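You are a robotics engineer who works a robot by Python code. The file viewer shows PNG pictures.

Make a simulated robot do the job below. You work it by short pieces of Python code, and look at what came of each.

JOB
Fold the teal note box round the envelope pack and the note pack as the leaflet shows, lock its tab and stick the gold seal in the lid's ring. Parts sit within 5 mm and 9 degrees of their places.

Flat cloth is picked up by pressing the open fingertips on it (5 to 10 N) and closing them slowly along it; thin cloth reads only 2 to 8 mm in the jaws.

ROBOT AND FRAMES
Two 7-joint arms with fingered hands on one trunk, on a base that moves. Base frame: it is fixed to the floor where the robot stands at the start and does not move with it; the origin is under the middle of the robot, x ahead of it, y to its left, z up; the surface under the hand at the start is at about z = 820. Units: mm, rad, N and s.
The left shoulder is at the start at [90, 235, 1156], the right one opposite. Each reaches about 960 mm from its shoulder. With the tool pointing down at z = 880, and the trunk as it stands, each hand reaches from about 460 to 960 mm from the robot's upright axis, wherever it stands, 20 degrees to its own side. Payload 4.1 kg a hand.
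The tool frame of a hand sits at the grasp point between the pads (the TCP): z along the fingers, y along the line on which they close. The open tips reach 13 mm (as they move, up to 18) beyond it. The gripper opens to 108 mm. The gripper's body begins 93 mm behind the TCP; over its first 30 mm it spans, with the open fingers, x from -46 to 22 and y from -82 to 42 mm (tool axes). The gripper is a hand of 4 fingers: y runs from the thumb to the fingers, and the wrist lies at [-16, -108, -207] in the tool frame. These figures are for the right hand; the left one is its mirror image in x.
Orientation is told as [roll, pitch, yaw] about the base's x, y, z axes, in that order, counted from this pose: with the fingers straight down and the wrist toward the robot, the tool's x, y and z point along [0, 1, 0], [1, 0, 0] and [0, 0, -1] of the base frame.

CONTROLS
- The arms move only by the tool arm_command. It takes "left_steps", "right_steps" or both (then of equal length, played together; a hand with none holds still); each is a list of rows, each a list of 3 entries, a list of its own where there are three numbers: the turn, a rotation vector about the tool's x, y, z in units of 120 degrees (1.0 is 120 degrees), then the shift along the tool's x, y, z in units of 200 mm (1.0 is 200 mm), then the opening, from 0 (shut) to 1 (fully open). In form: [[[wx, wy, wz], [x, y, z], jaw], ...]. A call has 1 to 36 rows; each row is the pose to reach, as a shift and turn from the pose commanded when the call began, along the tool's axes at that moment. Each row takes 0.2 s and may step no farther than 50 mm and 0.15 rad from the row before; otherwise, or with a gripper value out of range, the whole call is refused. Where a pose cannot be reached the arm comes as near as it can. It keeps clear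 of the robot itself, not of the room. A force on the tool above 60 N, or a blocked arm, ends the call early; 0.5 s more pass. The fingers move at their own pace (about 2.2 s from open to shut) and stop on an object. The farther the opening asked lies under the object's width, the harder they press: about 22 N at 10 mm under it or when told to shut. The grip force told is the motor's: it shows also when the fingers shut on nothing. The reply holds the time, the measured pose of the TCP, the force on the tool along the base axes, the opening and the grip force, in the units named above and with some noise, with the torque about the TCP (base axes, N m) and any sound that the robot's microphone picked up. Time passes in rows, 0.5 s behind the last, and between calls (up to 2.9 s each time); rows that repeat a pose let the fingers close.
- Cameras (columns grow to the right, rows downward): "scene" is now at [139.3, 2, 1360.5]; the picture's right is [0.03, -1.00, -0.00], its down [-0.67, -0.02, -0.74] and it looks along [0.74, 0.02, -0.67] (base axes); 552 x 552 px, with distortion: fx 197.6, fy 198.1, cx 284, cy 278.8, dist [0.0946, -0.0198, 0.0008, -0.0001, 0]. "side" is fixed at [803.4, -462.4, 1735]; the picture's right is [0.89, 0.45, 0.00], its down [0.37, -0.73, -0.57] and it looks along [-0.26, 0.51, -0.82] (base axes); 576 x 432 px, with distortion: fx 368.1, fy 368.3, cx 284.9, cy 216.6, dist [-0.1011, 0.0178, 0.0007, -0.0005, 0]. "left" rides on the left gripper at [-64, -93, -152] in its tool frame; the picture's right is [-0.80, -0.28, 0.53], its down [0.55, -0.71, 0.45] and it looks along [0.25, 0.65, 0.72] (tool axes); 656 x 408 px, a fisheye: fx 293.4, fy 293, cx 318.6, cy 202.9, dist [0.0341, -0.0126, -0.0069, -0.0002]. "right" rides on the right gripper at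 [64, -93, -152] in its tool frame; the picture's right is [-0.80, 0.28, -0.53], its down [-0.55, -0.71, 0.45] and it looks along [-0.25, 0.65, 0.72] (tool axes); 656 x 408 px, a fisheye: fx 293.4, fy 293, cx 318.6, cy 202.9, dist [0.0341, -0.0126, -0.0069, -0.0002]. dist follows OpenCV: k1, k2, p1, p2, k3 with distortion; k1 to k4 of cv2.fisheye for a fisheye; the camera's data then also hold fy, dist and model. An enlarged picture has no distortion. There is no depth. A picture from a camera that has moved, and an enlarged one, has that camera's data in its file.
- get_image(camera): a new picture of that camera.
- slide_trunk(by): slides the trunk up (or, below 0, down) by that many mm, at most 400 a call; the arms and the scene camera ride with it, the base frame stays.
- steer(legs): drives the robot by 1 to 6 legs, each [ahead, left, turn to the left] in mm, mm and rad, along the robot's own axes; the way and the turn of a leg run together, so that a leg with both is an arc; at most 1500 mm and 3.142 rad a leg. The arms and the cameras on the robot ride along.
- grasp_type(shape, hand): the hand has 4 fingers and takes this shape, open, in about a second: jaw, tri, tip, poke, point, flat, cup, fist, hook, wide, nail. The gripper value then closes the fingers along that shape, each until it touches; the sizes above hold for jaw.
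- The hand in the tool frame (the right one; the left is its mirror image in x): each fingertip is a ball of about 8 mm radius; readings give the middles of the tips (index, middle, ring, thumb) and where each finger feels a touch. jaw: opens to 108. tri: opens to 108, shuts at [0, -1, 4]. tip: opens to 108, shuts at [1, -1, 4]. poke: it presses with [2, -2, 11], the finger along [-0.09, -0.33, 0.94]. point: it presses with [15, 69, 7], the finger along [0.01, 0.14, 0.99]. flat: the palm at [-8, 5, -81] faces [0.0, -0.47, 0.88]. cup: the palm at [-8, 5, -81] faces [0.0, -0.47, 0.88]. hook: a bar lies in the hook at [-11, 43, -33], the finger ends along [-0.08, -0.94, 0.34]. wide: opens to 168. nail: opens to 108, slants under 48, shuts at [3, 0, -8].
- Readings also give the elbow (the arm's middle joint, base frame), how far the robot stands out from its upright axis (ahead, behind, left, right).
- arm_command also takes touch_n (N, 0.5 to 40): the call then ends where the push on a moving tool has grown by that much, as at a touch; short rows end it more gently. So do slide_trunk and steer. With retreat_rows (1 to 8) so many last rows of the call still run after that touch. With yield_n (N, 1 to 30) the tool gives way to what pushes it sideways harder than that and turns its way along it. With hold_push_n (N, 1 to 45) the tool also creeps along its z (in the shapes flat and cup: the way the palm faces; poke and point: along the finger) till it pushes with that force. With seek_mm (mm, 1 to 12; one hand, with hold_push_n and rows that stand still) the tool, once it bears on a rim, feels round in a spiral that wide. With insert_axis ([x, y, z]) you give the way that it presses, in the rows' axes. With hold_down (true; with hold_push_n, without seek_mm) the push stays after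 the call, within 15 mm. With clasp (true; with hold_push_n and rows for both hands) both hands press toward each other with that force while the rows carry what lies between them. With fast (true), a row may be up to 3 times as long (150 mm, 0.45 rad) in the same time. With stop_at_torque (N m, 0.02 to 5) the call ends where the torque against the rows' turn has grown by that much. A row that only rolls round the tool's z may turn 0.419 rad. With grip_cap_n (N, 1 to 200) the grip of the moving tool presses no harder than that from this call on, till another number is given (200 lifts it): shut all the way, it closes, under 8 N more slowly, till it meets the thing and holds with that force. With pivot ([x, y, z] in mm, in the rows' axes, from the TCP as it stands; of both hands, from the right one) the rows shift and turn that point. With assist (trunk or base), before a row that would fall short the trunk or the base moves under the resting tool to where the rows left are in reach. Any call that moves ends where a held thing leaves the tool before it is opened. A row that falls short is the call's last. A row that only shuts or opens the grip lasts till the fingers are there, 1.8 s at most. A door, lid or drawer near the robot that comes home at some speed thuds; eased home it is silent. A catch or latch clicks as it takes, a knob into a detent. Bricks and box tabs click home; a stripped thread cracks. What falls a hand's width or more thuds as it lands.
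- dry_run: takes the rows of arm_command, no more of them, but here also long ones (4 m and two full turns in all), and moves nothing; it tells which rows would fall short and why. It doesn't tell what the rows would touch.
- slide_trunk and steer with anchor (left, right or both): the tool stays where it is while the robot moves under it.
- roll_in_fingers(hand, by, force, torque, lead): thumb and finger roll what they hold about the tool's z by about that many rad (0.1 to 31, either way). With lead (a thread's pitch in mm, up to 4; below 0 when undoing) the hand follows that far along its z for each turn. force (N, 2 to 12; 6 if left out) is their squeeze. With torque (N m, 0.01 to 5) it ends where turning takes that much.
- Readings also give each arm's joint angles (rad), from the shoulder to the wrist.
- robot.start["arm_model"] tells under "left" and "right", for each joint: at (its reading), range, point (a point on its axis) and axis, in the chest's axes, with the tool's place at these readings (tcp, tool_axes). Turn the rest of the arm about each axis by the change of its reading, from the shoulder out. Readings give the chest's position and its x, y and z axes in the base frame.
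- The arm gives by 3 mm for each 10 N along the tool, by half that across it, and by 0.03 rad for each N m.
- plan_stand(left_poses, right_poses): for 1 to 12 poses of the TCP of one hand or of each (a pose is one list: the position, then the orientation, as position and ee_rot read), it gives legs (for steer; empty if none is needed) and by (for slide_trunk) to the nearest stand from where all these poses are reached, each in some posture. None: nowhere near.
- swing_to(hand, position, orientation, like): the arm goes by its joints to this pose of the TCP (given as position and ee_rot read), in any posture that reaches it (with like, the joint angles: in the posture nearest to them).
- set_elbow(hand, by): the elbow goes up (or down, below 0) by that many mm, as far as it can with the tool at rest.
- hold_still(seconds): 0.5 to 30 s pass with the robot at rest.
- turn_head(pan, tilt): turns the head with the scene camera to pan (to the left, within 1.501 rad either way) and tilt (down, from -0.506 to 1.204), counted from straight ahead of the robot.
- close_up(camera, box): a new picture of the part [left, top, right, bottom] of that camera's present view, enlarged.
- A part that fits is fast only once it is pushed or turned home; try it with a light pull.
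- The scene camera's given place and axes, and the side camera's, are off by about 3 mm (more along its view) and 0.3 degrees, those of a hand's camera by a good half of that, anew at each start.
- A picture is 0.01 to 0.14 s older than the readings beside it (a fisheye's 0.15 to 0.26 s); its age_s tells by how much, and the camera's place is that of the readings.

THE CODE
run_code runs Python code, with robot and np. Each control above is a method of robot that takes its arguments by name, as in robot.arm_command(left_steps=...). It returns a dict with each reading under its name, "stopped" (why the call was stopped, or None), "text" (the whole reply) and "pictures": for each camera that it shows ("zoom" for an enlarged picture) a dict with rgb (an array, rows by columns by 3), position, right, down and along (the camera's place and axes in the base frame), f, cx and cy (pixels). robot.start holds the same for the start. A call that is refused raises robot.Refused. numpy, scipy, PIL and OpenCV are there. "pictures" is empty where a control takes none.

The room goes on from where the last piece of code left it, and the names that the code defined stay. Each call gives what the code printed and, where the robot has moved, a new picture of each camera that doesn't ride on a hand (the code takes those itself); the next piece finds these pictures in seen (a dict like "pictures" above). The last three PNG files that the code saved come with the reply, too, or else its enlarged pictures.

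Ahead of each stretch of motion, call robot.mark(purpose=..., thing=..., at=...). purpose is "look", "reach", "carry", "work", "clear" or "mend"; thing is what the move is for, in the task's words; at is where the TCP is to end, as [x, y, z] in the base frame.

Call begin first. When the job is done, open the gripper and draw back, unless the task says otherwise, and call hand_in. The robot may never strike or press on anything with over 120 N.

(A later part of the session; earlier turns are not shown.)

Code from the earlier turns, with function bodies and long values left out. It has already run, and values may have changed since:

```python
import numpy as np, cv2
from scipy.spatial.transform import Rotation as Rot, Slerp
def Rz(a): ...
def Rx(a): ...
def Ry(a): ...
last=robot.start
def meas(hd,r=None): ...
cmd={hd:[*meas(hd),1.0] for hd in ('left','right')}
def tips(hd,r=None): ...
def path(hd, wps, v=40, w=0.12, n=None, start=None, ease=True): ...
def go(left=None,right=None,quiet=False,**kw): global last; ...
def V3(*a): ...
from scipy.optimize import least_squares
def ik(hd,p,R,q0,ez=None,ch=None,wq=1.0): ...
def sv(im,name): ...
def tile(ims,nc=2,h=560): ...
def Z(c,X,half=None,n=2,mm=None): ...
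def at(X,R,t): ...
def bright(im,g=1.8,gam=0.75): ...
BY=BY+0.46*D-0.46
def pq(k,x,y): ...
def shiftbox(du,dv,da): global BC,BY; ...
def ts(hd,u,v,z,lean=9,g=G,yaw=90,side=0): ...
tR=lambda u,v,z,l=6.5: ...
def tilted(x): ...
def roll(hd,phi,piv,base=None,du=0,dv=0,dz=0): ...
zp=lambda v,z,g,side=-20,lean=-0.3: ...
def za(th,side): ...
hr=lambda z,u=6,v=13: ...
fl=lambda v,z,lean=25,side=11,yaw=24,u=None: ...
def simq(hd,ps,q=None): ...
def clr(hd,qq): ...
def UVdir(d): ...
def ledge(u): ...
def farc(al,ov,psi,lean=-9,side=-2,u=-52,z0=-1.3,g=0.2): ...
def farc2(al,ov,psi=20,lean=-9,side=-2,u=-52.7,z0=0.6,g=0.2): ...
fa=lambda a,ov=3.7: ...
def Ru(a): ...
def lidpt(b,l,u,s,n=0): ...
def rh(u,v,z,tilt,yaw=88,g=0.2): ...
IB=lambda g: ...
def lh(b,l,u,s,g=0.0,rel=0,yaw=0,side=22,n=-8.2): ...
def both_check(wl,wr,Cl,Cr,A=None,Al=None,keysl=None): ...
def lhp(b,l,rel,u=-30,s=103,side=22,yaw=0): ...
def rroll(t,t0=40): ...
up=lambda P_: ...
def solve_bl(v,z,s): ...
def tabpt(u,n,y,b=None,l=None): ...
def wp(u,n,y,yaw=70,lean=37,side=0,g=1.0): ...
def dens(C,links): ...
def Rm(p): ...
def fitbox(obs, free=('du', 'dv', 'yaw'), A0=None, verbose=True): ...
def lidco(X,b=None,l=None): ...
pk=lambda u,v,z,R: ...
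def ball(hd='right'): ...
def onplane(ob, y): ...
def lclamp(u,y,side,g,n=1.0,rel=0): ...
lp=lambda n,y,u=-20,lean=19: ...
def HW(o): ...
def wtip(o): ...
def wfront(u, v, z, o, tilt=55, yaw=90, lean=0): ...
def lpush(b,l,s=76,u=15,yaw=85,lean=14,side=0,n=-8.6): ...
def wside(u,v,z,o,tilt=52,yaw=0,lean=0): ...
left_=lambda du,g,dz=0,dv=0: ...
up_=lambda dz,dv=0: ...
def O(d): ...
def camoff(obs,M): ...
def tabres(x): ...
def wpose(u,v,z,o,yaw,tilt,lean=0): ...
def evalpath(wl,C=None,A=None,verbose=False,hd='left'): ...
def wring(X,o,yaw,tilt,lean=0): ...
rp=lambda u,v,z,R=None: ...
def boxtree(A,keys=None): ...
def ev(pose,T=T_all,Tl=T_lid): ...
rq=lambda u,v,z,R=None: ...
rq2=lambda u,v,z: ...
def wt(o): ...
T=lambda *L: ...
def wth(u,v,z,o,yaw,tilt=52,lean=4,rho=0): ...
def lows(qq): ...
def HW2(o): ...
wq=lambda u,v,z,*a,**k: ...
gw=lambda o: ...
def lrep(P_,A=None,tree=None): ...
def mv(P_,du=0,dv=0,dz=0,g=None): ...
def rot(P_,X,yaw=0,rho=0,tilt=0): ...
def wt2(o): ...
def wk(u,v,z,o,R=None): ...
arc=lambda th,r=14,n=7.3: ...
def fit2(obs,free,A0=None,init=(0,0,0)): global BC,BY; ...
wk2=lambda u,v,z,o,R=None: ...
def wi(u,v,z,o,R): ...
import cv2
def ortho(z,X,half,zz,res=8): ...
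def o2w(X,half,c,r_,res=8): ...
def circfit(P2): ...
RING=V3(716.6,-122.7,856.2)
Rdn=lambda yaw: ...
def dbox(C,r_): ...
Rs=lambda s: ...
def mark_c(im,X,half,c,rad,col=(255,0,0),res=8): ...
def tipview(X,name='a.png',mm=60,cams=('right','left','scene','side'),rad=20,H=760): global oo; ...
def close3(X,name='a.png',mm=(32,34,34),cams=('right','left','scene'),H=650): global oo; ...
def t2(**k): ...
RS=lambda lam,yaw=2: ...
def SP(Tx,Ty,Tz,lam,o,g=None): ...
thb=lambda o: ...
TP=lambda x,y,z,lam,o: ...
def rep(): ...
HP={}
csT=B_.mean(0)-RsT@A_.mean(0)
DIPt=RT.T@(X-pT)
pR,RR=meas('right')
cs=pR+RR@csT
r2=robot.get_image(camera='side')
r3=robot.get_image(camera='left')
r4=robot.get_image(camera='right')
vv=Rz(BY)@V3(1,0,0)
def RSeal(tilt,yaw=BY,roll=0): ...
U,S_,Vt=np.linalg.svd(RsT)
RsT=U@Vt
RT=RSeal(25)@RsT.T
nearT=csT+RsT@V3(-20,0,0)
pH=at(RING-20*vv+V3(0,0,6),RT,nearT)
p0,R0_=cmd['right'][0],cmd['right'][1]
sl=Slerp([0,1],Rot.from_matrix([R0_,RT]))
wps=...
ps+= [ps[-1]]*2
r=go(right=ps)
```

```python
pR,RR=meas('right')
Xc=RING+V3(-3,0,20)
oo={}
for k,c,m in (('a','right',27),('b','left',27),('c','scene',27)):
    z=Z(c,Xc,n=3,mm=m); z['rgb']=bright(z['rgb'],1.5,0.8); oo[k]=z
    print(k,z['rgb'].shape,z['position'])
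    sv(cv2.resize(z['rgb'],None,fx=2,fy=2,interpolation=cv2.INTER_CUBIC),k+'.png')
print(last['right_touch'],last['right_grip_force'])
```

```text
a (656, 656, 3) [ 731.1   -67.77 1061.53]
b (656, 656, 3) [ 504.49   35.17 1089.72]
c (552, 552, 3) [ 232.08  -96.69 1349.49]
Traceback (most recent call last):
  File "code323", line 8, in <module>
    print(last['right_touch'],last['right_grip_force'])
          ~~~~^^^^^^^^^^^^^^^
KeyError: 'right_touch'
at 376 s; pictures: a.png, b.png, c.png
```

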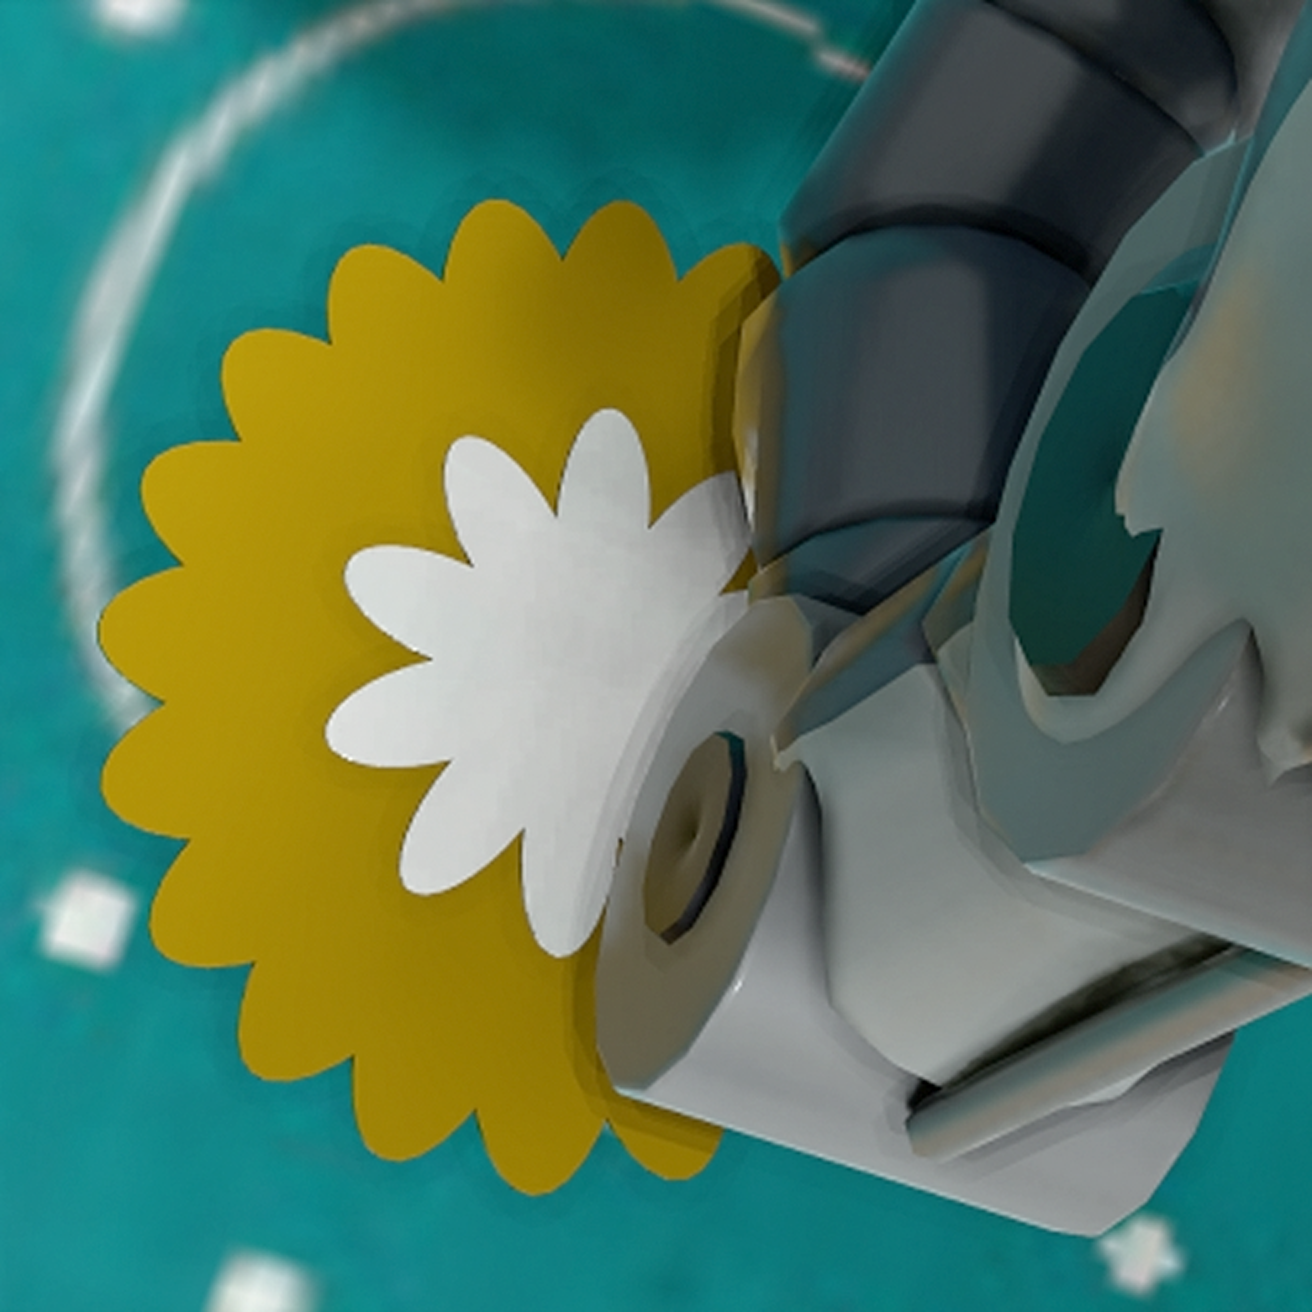

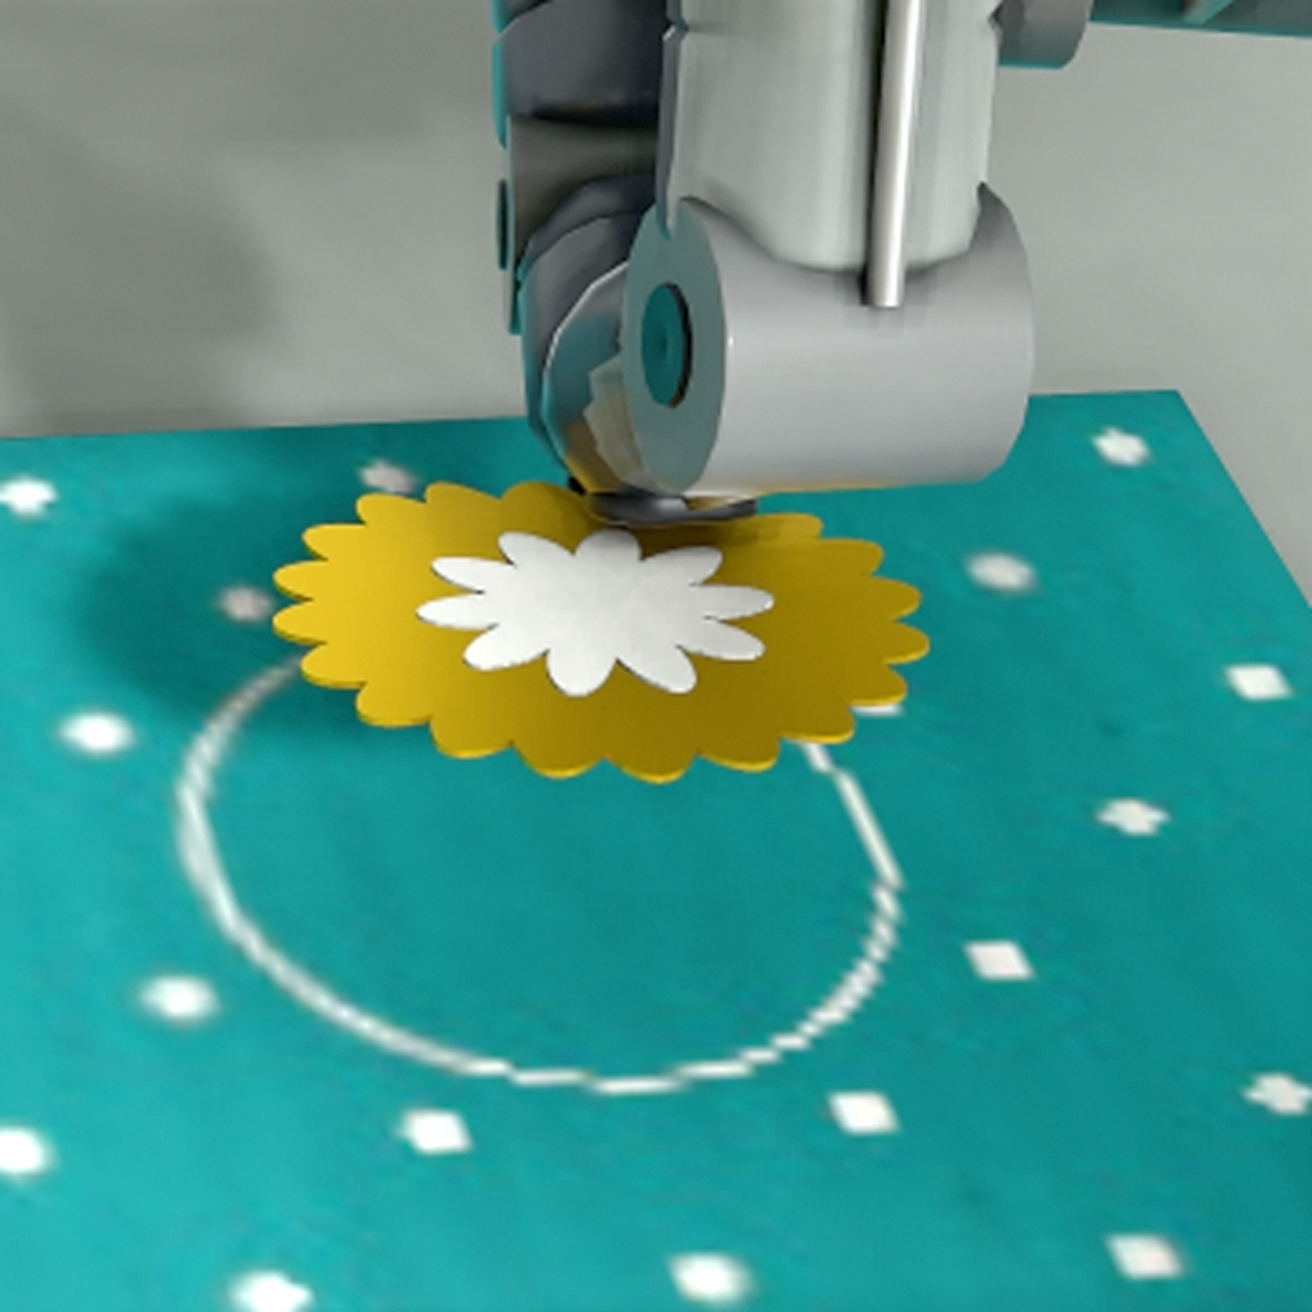

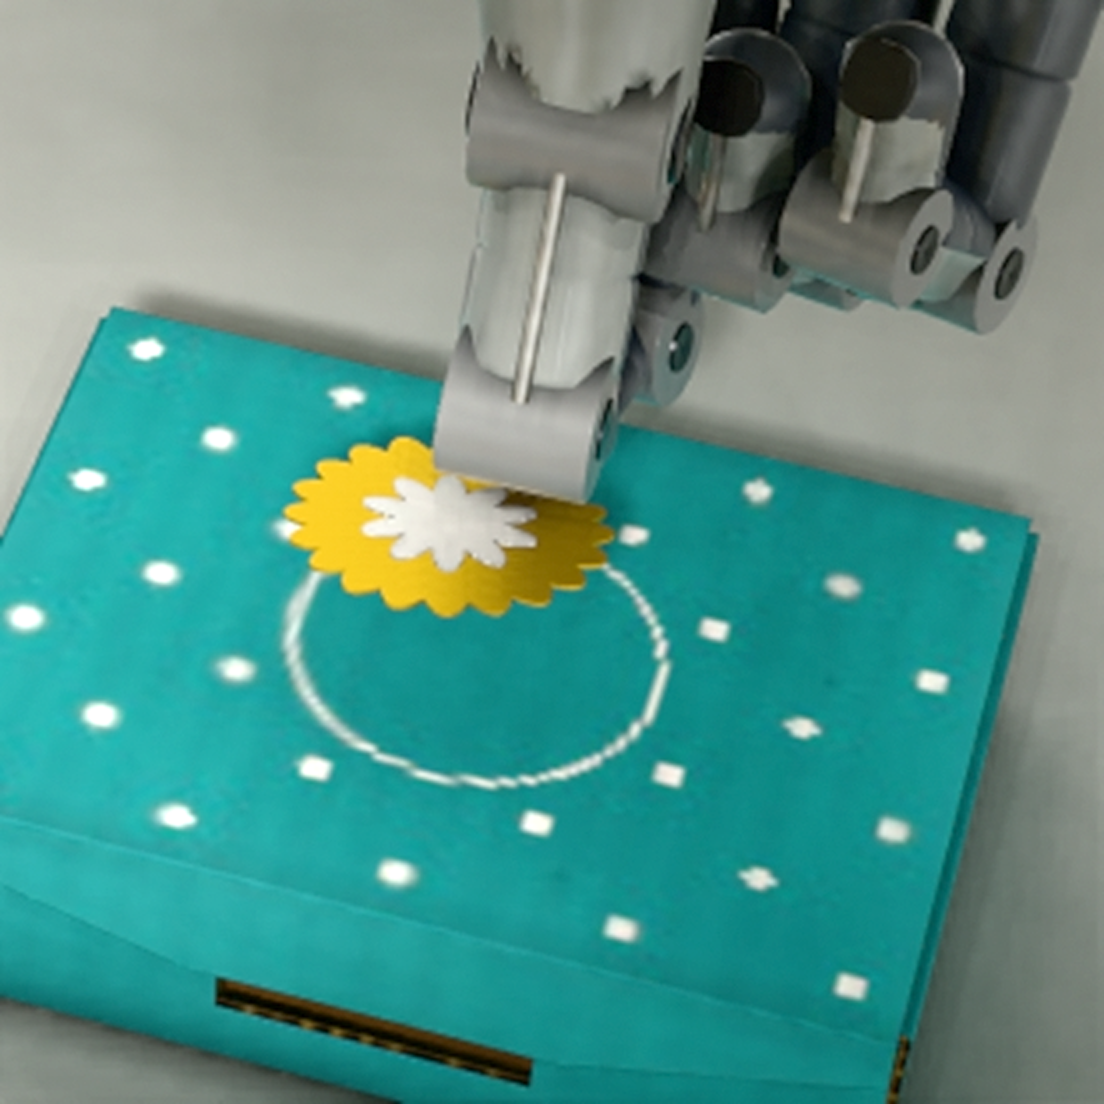

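```python
def pj(z,X):
    d=np.atleast_2d(X)-np.array(z['position']); a=d@np.array(z['along'])
    return np.c_[z['cx']+z['f']*(d@np.array(z['right']))/a, z['cy']+z['f']*(d@np.array(z['down']))/a]*2+0.5
SS=np.array([[20*np.cos(np.radians(90+18*k)),20*np.sin(np.radians(90+18*k)),0] for k in range(20)])
PP=np.array([[np.cos(np.radians(90+36*k)),np.sin(np.radians(90+36*k)),0] for k in range(10)])
def sealfit(obs,c0,R0s,rp=11.0,off=False):
    def model(x):
        Rs=Rot.from_rotvec(x[3:6]).as_matrix()@R0s
        return x[:3]+SS@Rs.T, x[:3]+x[6]*PP@Rs.T, Rs
    def f(x):
        S,P,Rs=model(x); e=[]
        for i,(k,(s_,p_)) in enumerate(obs.items()):
            for pts,M in ((s_,S),(p_,P)):
                if len(pts)==0: continue
                m=pj(oo[k],M)+(x[7+2*i:9+2*i] if off else 0); d=np.array(pts,float)[:,None]-m[None]
                j=np.linalg.norm(d,axis=2).argmin(1); e+=list(d[np.arange(len(j)),j].ravel())
        if off: e+=list(x[7:]*0.3)
        return np.array(e)
    best=None
    for yw in range(-18,18,6):
        s=least_squares(f,[*c0,*(R0s@V3(0,0,np.radians(yw))),rp]+[0]*(2*len(obs) if off else 0),loss='soft_l1',f_scale=4)
        if best is None or s.cost<best.cost: best=s
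    S,P,Rs=model(best.x); return best.x,Rs,np.sqrt(np.mean(f(best.x)**2))
obs={'a':([(628,200),(495,199),(355,246),(238,335),(143,482),(98,628),(102,790),(160,950),(255,1075),(393,1161),(540,1195),(683,1180)],[(610,408),(462,436),(345,572),(325,737),(415,892),(562,957)]),
'b':([(432,484),(360,497),(304,532),(274,577),(273,621),(302,672),(362,713),(445,750),(552,773),(663,777),(765,764),(848,733),(905,693),(929,645),(920,594),(880,545),(818,517)],[(608,531),(502,538),(432,564),(416,612),(467,663),(574,695),(690,688),(764,653),(773,600),(720,551)]),
'c':([(400,437),(352,447),(316,464),(293,486),(284,513),(291,540),(312,566),(350,592),(398,609),(447,616),(498,615),(546,605),(583,586),(604,563),(614,535),(605,508)],[(449,475),(396,480),(366,499),(363,528),(396,556),(449,570),(502,566),(534,544),(535,513)])}
c0=t2(a=(590,668),b=(598,608),c=(450,521)); print(c0)
for off in (False,True):
    x,Rs,e=sealfit(obs,c0[0],RSeal(-15),off=off); print(x,e); print(Rs, 'yaw',np.degrees(np.arctan2(-Rs[0,1],Rs[1,1])),'tilt',np.degrees(np.arcsin(Rs[2,0])),np.degrees(np.arcsin(Rs[2,1])))
    print('tool',RR.T@(x[:3]-pR),RR.T@Rs, 'TCP in seal',Rs.T@(pR-x[:3]))
tp=tips('right'); print('tips in seal',(tp-x[:3])@Rs, 'DIP',(pR+RR@DIPt-x[:3])@Rs)
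print(last['text'])
```

```text
(array([ 711.04, -117.88,  882.75]), array([0.8, 0.8, 1. ]))
[ 710.86 -118.15  882.18    0.06   -0.06    0.52   11.1 ] 7.822766158218046
[[ 0.93 -0.31  0.2 ]
 [ 0.31  0.95  0.01]
 [-0.2   0.05  0.98]] yaw 17.906879738474036 tilt -11.373494714332942 3.0207773086484067
tool [  8.57 -14.35   5.46] [[ 0.65  0.76  0.09]
 [ 0.75 -0.61 -0.26]
 [-0.14  0.24 -0.96]] TCP in seal [  5.94 -16.53   0.68]
[ 710.44 -117.67  884.95   -0.09   -0.05   -0.09   11.01    9.04  -18.71   -7.53   31.75   -7.85    7.81] 3.1702024811064358
[[ 0.93  0.3   0.2 ]
 [-0.31  0.95  0.01]
 [-0.19 -0.08  0.98]] yaw -17.32265235625307 tilt -10.859822930672545 -4.356514270567864
tool [  8.85 -16.08   3.21] [[ 0.08  0.99  0.1 ]
 [ 0.96 -0.05 -0.26]
 [-0.26  0.11 -0.96]] TCP in seal [ 15.59 -10.01  -2.02]
tips in seal [[ 21.27  -7.48   3.43]
 [ 24.74 -25.31  52.27]
 [ 22.94 -43.2   58.44]
 [ 14.41  -8.3    7.36]] DIP [41.3  -2.73  5.83]
time_s: 375.9
left_position: [610.5, 10.6, 935.8]
left_ee_rot: [-0.59, -0.077, 0.031]
left_ft_force: [0.1, -0.5, -0.3]
left_mean force: [0.13, 0.08, -0.34]
left_torque: [0.03, 0.0, -0.01]
left_opening: 108.5
left_grip_force: 0.1
left_shape: wide
left_fingertips: [[-9.8, 60.1, 3.8], [10.1, 62.0, 3.7], [28.4, 62.5, 1.0], [8.0, -61.1, 1.1]]
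left_joint angles: [1.253, 1.234, -1.595, 2.466, 0.278, -0.836, 2.192]
left_elbow: [373.8, 450.4, 1158.9]
right_position: [721.6, -132.0, 880.8]
right_ee_rot: [0.004, 0.451, -0.399]
right_ft_force: [0.3, -0.5, 0.4]
right_mean force: [0.31, 0.36, -0.06]
right_torque: [-0.01, -0.01, 0.02]
right_opening: 0.0
right_grip_force: 10.3
right_shape: nail
right_fingertips: [[3.5, 3.9, -6.4], [-9.2, -4.7, -56.2], [-26.5, -7.1, -63.7], [2.5, -3.7, -8.5]]
right_joint angles: [1.525, 0.792, -1.513, 1.859, 1.407, -1.374, 1.888]
right_elbow: [566.9, -451.5, 1185.4]
right joints allow a turn about the tool's z of: [1.745, -2.967]
trunk travel left (down, up): [-640.0, 300.0]
robot x, y, heading: [90.9, -114.4, 0.082]
stands out: [702.0, 289.0, 613.0, 454.0]
chest position: [98.3, -108.8, 1133.2]
chest axes: [[0.9963, 0.0853, -0.0043], [-0.0853, 0.9964, -0.0007], [0.0042, 0.001, 1.0]]
head pan, tilt: [0.031, 0.73]
at 376 s; pictures: none, as the robot has not moved
```

```python
for k in 'abc': print(k,{kk:(np.round(v,3).tolist() if kk!='rgb' else None) for kk,v in oo[k].items() if kk in('age_s','f','cx','cy')})
A_=obs['a'][1]; B_=[(608,531),(502,538),(432,564),(416,612),(467,663),(574,695),(690,688),(764,653),(773,600),(720,551)]
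C_=[(449,475),(396,480),(366,499),(363,528),(396,556),(449,570),(502,566),(534,544),(535,513)]
for sb in (0,1,2):
  for sc in (-1,0,1):
    out=[]
    for i in range(6):
        if 0<=i+sc<9: out.append(t2(a=A_[i],b=B_[(i+sb)%10],c=C_[i+sc]))
    print(sb,sc,np.mean([o[1] for o in out],0))
for i in range(6):
    print(t2(a=A_[i],b=B_[(i+1)%10],c=C_[i]))
for i in range(9):
    print('bc',t2(b=B_[(i+1)%10],c=C_[i]))
o2={}
for k,c,m in (('a','right',27),('b','left',27),('c','scene',27)):
    z=Z(c,Xc,n=3,mm=m); z['rgb']=bright(z['rgb'],1.5,0.8); o2[k]=z
sv(tile([o2[k]['rgb'] for k in 'abc']+[oo[k]['rgb'] for k in 'abc'],3,600),'a.png')
```

```text
a {'f': 2162.5, 'cx': 517.7, 'cy': -215.6, 'age_s': 0.176}
b {'f': 2447.2, 'cx': -497.1, 'cy': 406.6, 'age_s': 0.156}
c {'f': 2738.0, 'cx': -68.9, 'cy': 135.5, 'age_s': 0.095}
0 -1 [2.9  1.86 1.62]
0 0 [1.97 3.05 1.55]
0 1 [2.32 4.68 4.5 ]
1 -1 [1.78 2.24 3.16]
1 0 [0.77 0.68 0.87]
1 1 [1.93 1.48 2.92]
2 -1 [2.24 4.58 4.4 ]
2 0 [1.92 3.37 2.12]
2 1 [3.07 1.95 2.02]
(array([ 721.71, -117.51,  880.17]), array([1. , 0.7, 0.9]))
(array([ 719.75, -111.22,  880.73]), array([0.9, 0.6, 1. ]))
(array([ 714.04, -107.18,  882.35]), array([0.6, 0.6, 0.7]))
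(array([ 707.54, -107.12,  883.63]), array([0.6, 0.7, 0.8]))
(array([ 701.97, -111.36,  884.8 ]), array([0.8, 0.8, 0.9]))
(array([ 699.91, -117.81,  885.42]), array([0.7, 0.7, 0.9]))
bc (array([ 720.58, -116.66,  881.07]), array([0.6, 0.6]))
bc (array([ 717.99, -110.2 ,  882.22]), array([0.4, 0.4]))
bc (array([ 713.41, -106.67,  882.88]), array([0.5, 0.5]))
bc (array([ 706.6 , -106.49,  884.46]), array([0.6, 0.6]))
bc (array([ 700.91, -110.59,  885.73]), array([0.6, 0.6]))
bc (array([ 698.46, -116.95,  886.7 ]), array([0.5, 0.5]))
bc (array([ 700.52, -123.25,  886.2 ]), array([0.5, 0.5]))
bc (array([ 705.78, -127.04,  885.23]), array([0.4, 0.4]))
bc (array([ 712.2 , -127.11,  884.12]), array([0.5, 0.5]))
at 376 s; pictures: a.png
```

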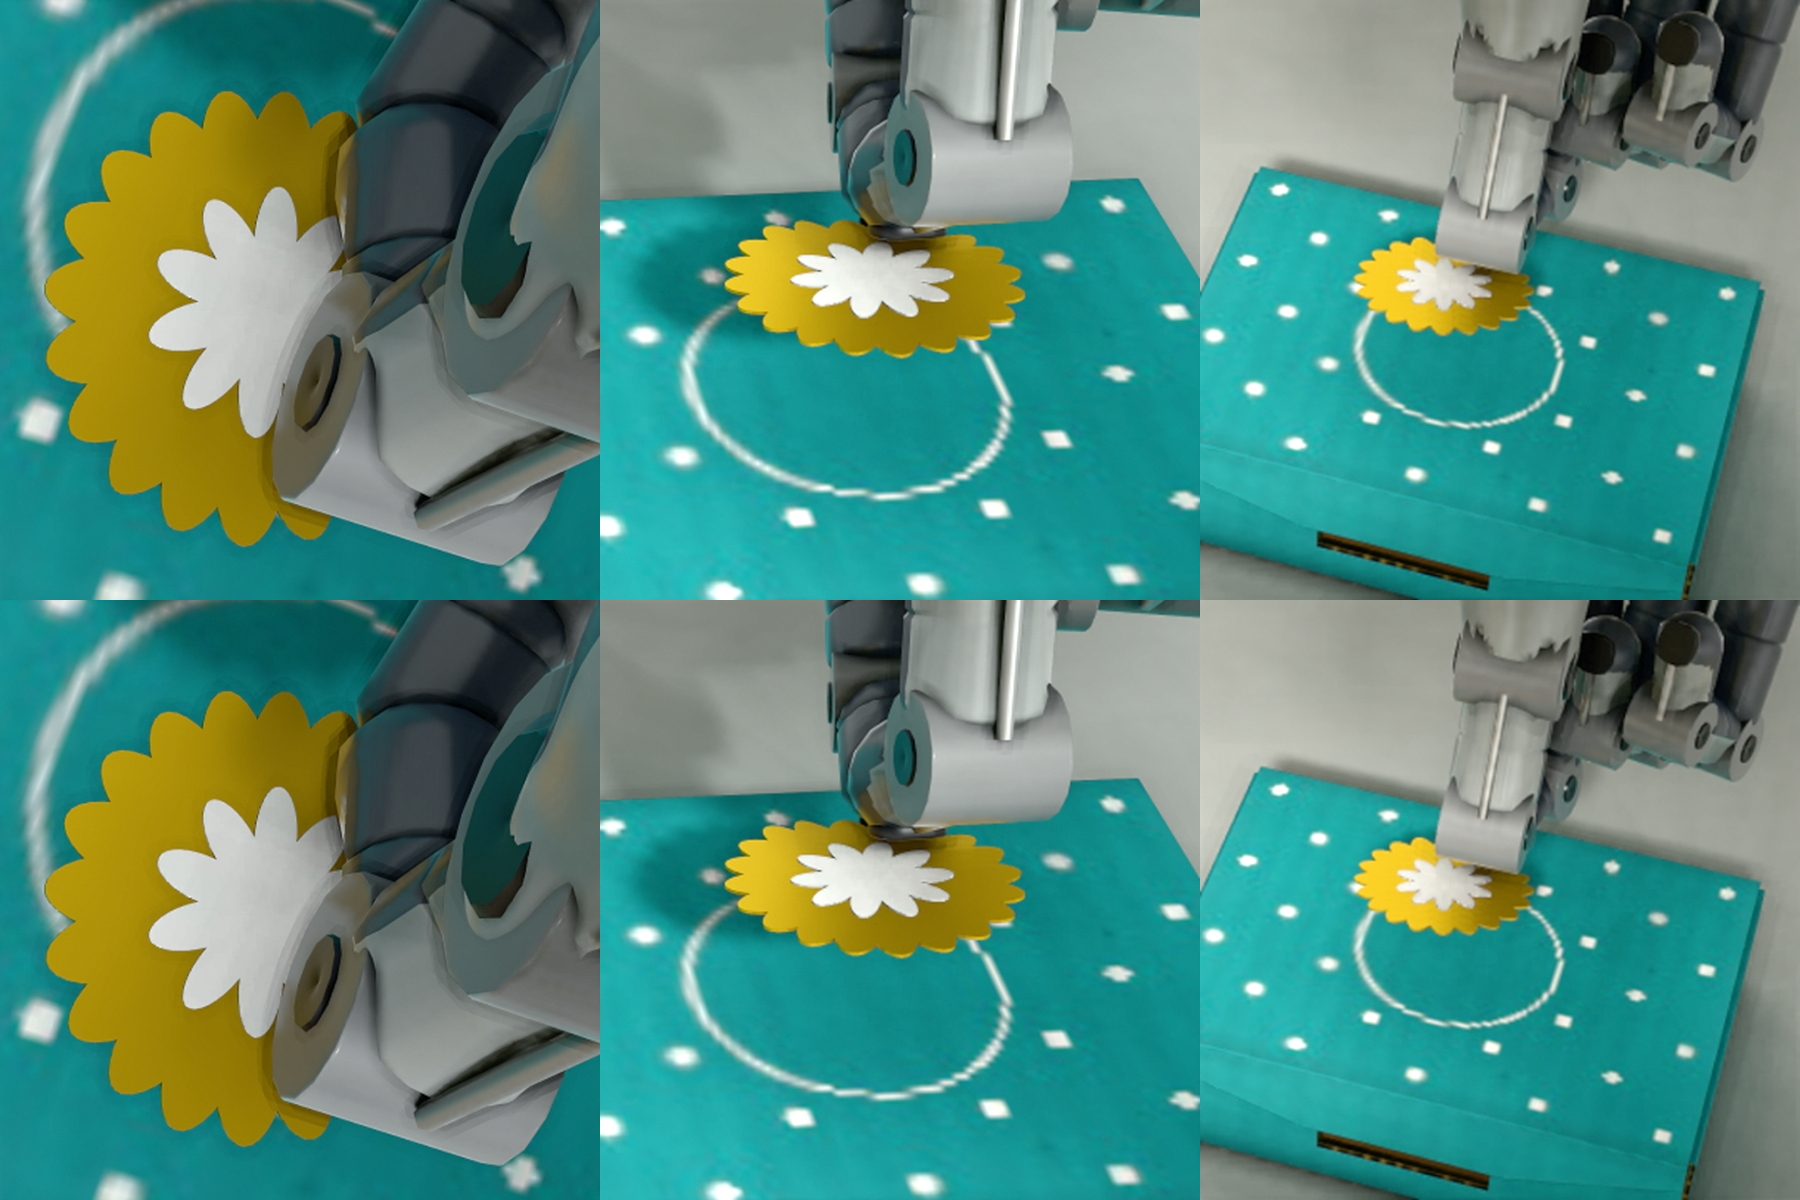

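```python
Pp=np.array([t2(a=A_[i],b=B_[(i+1)%10],c=C_[i])[0] for i in range(6)])
# petals at nominal azimuths 18,54,...  (yaw about -17.5)
Nom=np.array([[11*np.cos(np.radians(18+36*i)),11*np.sin(np.radians(18+36*i)),0] for i in range(6)])
Rk,_=Rot.align_vectors(Pp-Pp.mean(0),Nom-Nom.mean(0)); Rs=Rk.as_matrix(); cS=Pp.mean(0)-Rs@Nom.mean(0)
print(cS,Rs,np.degrees(np.arctan2(-Rs[0,1],Rs[1,1])),np.degrees(np.arcsin(Rs[2,:2])))
pR,RR=meas('right'); csT=RR.T@(cS-pR); RsT=RR.T@Rs; print(csT,RsT)
RT=RSeal(3)@RsT.T
pH=at(RING+V3(0,0,7),RT,csT)
print(pH,pH-RING,RT, 'DIP',(pH+RT@DIPt-RING))
q,e,J=ik('right',pH,RT,np.array(last['right_joint angles']),wq=0.3); print(q,e,clr('right',q),'cam',pH+RT@V3(64,-93,-152)-RING)
```

```text
[ 710.85 -117.67  882.75] [[ 0.93  0.3   0.23]
 [-0.3   0.95 -0.02]
 [-0.22 -0.05  0.97]] -17.24366558292962 [-12.83  -3.1 ]
[  9.   -14.78   5.02] [[ 0.08  0.99  0.08]
 [ 0.97 -0.06 -0.23]
 [-0.22  0.1  -0.97]]
[ 728.78 -135.89  864.74] [ 12.18 -13.19   8.54] [[ 0.28  0.95 -0.15]
 [ 0.96 -0.27  0.13]
 [ 0.08 -0.18 -0.98]] DIP [ 38.14 -11.24  18.43]
[ 1.46  0.82 -1.59  2.01  1.   -1.34  2.01] 0.0005091887012275952 (188, 112, 167) cam [-35.07  53.18 179.46]
at 376 s; pictures: none, as the robot has not moved
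```

```python
ps=path('right',[(pH,RT,0)],v=5,w=0.05); ps+=[ps[-1]]
print(len(ps))
robot.mark(purpose='carry',thing='gold seal',at=pH.round(1).tolist())
r=go(right=ps); print(r['stopped'],pH)
def shots(Xc,m=30,cams=('right','left','scene')):
    global oo
    oo={}
    for k,c in zip('abc',cams):
        z=Z(c,Xc,n=3,mm=m); z['rgb']=bright(z['rgb'],1.5,0.8); oo[k]=z
        sv(cv2.resize(z['rgb'],None,fx=2,fy=2,interpolation=cv2.INTER_CUBIC),k+'.png')
shots(RING+V3(0,0,3))
```

```text
9
t 377.7 stopped: None
right p [728.5, -135.2, 862.5] rpy [  4.7  10.8 -15.8] F [-0.3, -0.1, -0.8] open 0.0 grip 9.4 elb [559.6, -470.6, 1170.5]
   tips [[3.5, 3.9, -6.4], [-9.2, -4.7, -56.2], [-26.5, -7.1, -63.7], [2.5, -3.7, -8.5]] err [-0.3  0.7 -2.2] 0.49 q [1.485, 0.826, -1.613, 2.021, 1.012, -1.326, 2.032]
  > right joints allow a turn about the tool's z of: [2.094, -1.222]
None [ 728.78 -135.89  864.74]
at 378 s; pictures: scene, side, a.png, b.png, c.png
```

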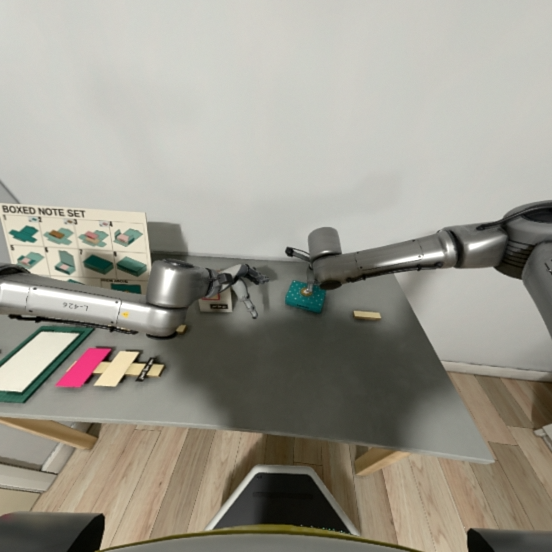

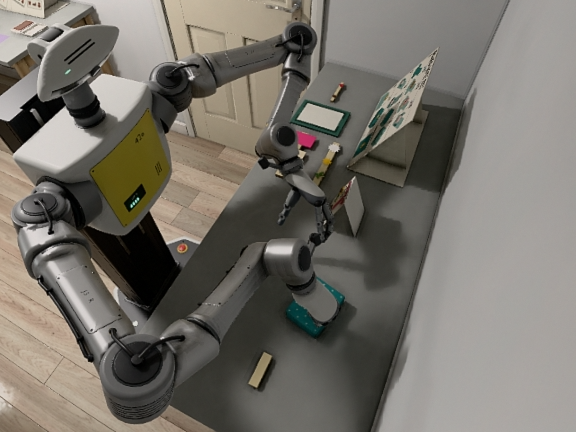

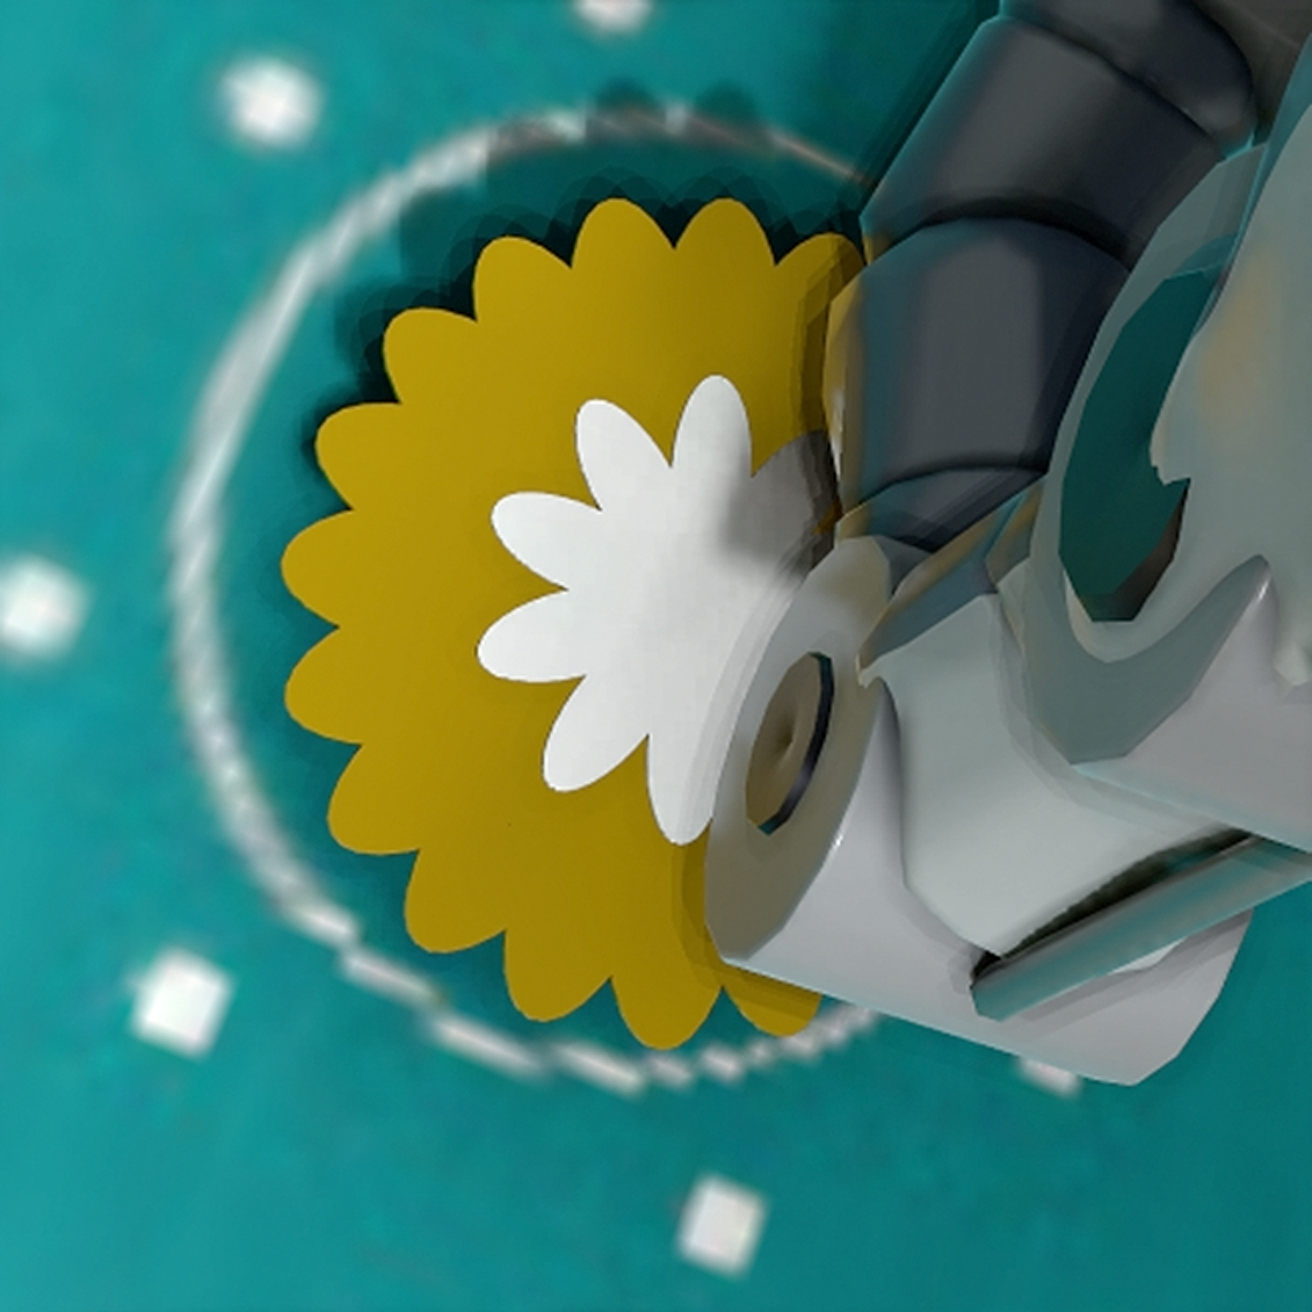

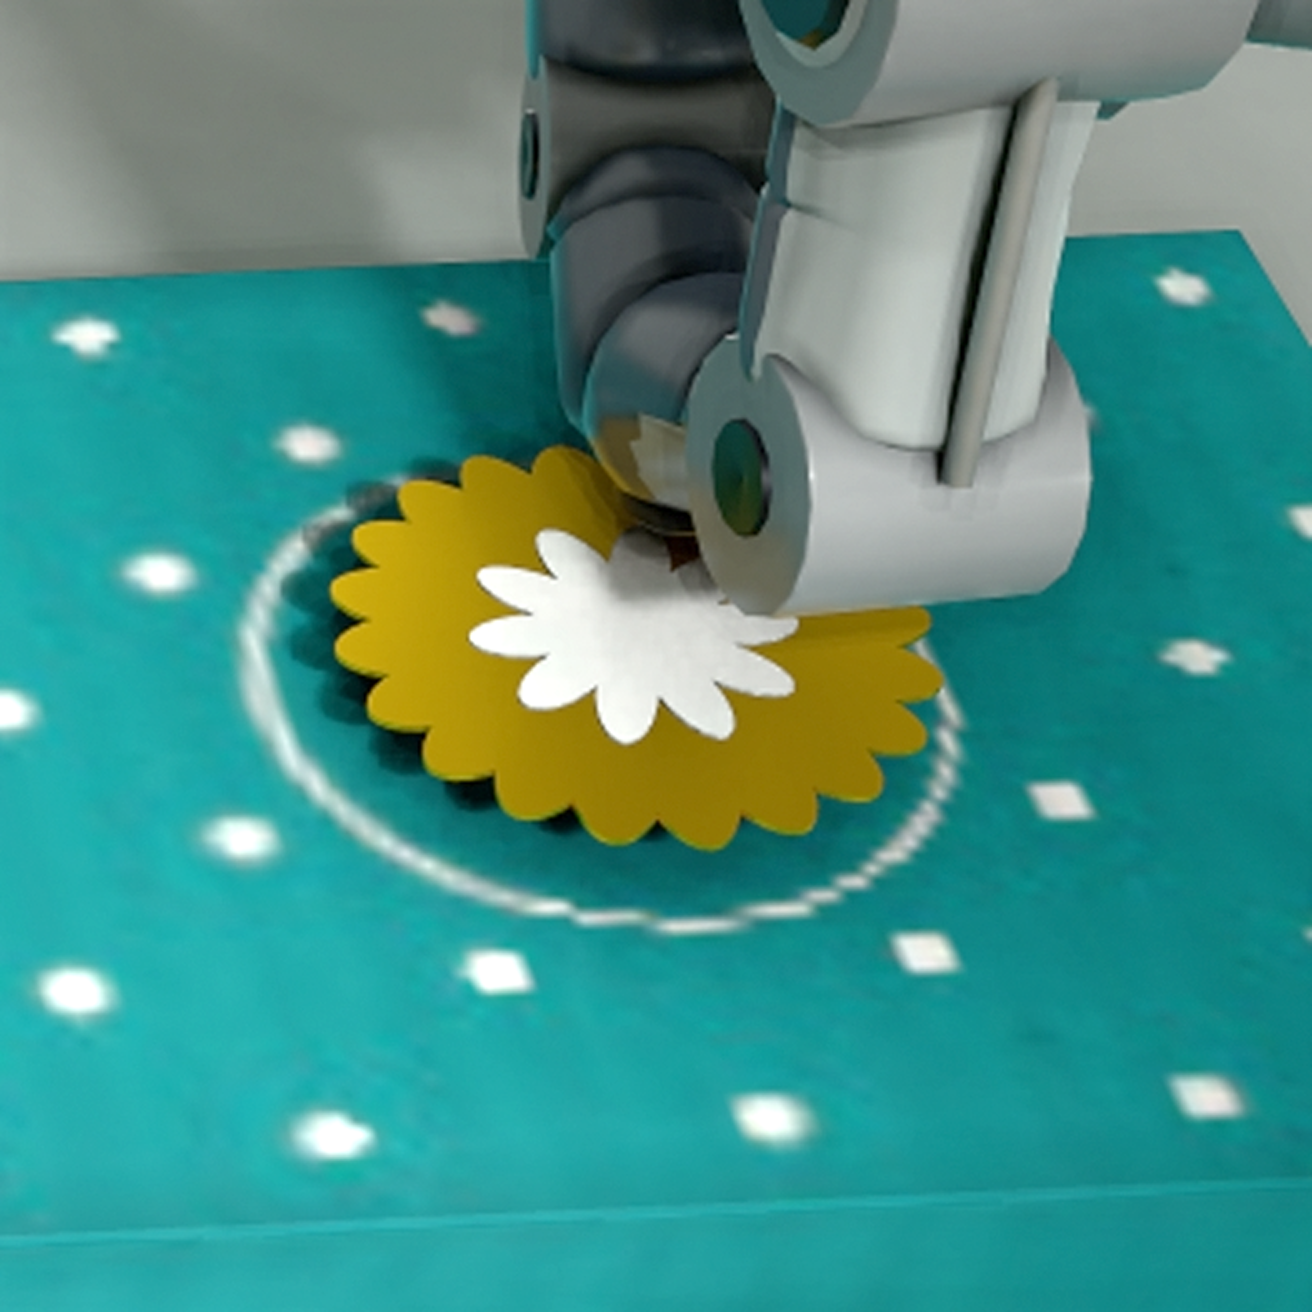

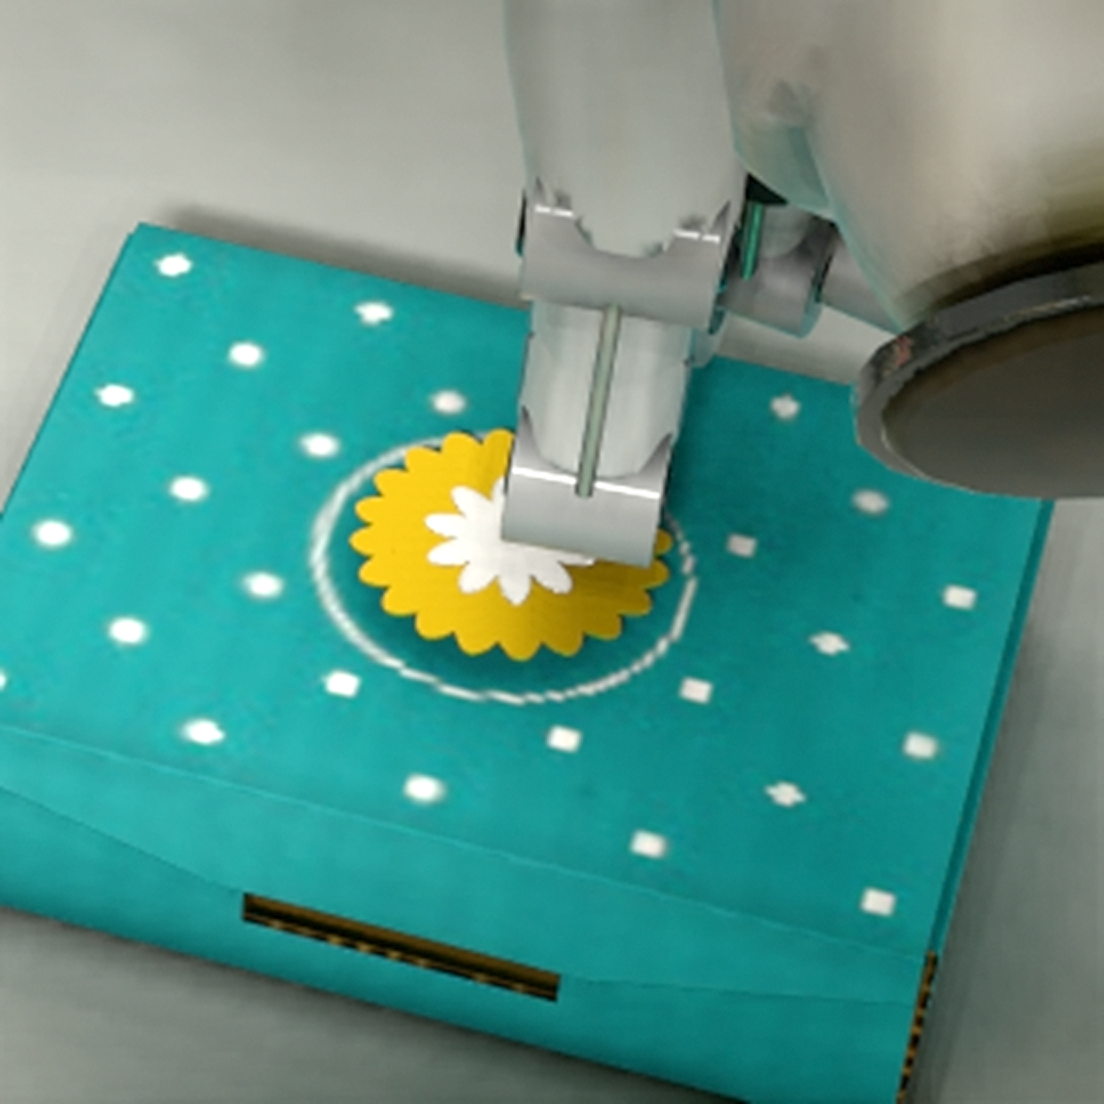

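```python
def back(z,pts,zz):
    pts=(np.array(pts,float)-0.5)/2
    d=np.array(z['along'])[None]+((pts[:,0]-z['cx'])/z['f'])[:,None]*np.array(z['right'])+((pts[:,1]-z['cy'])/z['f'])[:,None]*np.array(z['down'])
    o=np.array(z['position']); t=(zz-o[2])/d[:,2]; return o+d*t[:,None]
def ringfit(z,c0=RING):
    # bright, unsaturated pixels near radius 23 on the lid plane
    half=30; im=ortho(z,c0,half,RING[2]).astype(float); res=8
    pts=[]
    for a in np.radians(np.arange(0,360,3)):
        rr=np.arange(20.5,26,0.125); 
        cc=(half-rr*np.sin(a))*res-.5; ro=(half-rr*np.cos(a))*res-.5
        v=cv2.remap(im.astype('f4'),cc.astype('f4')[None],ro.astype('f4')[None],cv2.INTER_LINEAR)[0]
        red=v[:,0]; 
        if (v[:,0]-v[:,2]).max()>40: continue
        if red[0]>70 or red[-1]>70 or red.max()<110: continue
        w=np.clip(red-0.5*red.max(),0,None); r_=(w*rr).sum()/w.sum()
        pts.append([c0[0]+r_*np.cos(a),c0[1]+r_*np.sin(a)])
    pts=np.array(pts); s=least_squares(lambda x:np.hypot(pts[:,0]-x[0],pts[:,1]-x[1])-23.0,c0[:2],loss='cauchy',f_scale=0.4)
    return s.x,len(pts),circfit(pts)
for k in 'abc':
    c,n,cf=ringfit(oo[k]); print(k,c-RING[:2],n,cf-[*RING[:2],0])
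    oo[k]['position']=np.array(oo[k]['position'])-V3(*(c-RING[:2]),0)
A_=[(718,375),(590,400),(492,518),(478,653),(556,790),(684,844)]
B_=[(543,531),(477,573),(469,638),(522,704),(627,744),(728,738),(794,689),(797,622)]
C_=[(456,488),(426,520),(429,558),(463,590),(515,604),(567,591)]
Pp=[]
for i in range(6):
    kw=dict(a=A_[i],b=B_[i]); 
    if i>=1: kw['c']=C_[i-1]
    X,e=t2(**kw); Pp.append(X); print(X-RING,e)
Pp=np.array(Pp)
Rk,_=Rot.align_vectors(Pp-Pp.mean(0),Nom-Nom.mean(0)); Rs=Rk.as_matrix(); cS=Pp.mean(0)-Rs@Nom.mean(0)
print('centre',cS-RING,'yaw',np.degrees(np.arctan2(-Rs[0,1],Rs[1,1])),np.degrees(np.arcsin(Rs[2,:2])))
obs={'a':([(728,198),(616,198),(498,238),(396,312),(319,433),(282,568),(285,700),(337,838),(426,951),(538,1021),(663,1049),(783,1036)],A_),
'b':([(548,447),(468,458),(402,487),(353,530),(331,588),(335,653),(371,717),(432,774),(515,816),(615,844),(715,848),(806,830),(876,794),(926,742),(942,680),(930,618)],B_),
'c':([(452,433),(408,450),(375,475),(355,506),(350,540),(360,575),(385,609),(425,635),(473,654),(522,660),(572,654),(616,635),(649,608),(668,575),(671,540)],C_)}
x,Rs2,e=sealfit(obs,cS,Rs); print(x[:3]-RING,x[6],e,np.degrees(np.arctan2(-Rs2[0,1],Rs2[1,1])),np.degrees(np.arcsin(Rs2[2,:2])))
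pR,RR=meas('right'); print(pR-x[:3])
```

```text
a [ 1.42 -0.51] 47 [ 1.47 -0.71 23.17]
b [-0.94  1.17] 61 [-0.87  1.09 23.07]
c [0.12 0.4 ] 71 [ 0.32  0.36 23.15]
[8.76 0.73 6.46] [0.1 0.1]
[6.28 6.76 6.21] [0.1 0.1 0.1]
[-0.19 10.45  6.69] [0.2 0.3 0.3]
[-6.39  9.73  6.23] [0.1 0.2 0.2]
[-11.92   5.16   6.69] [0.1 0.1 0.1]
[-13.26  -1.37   6.61] [0.2 0.  0.1]
centre [-2.25 -0.37  6.53] yaw -12.587545164234225 [-0.4  -0.62]
[-2.21 -0.32  6.34] 10.98781236078924 3.2452035171260754 -12.315941255180855 [ 0.55 -1.26]
[ 14.11 -12.18  -0.04]
at 378 s; pictures: none, as the robot has not moved
```

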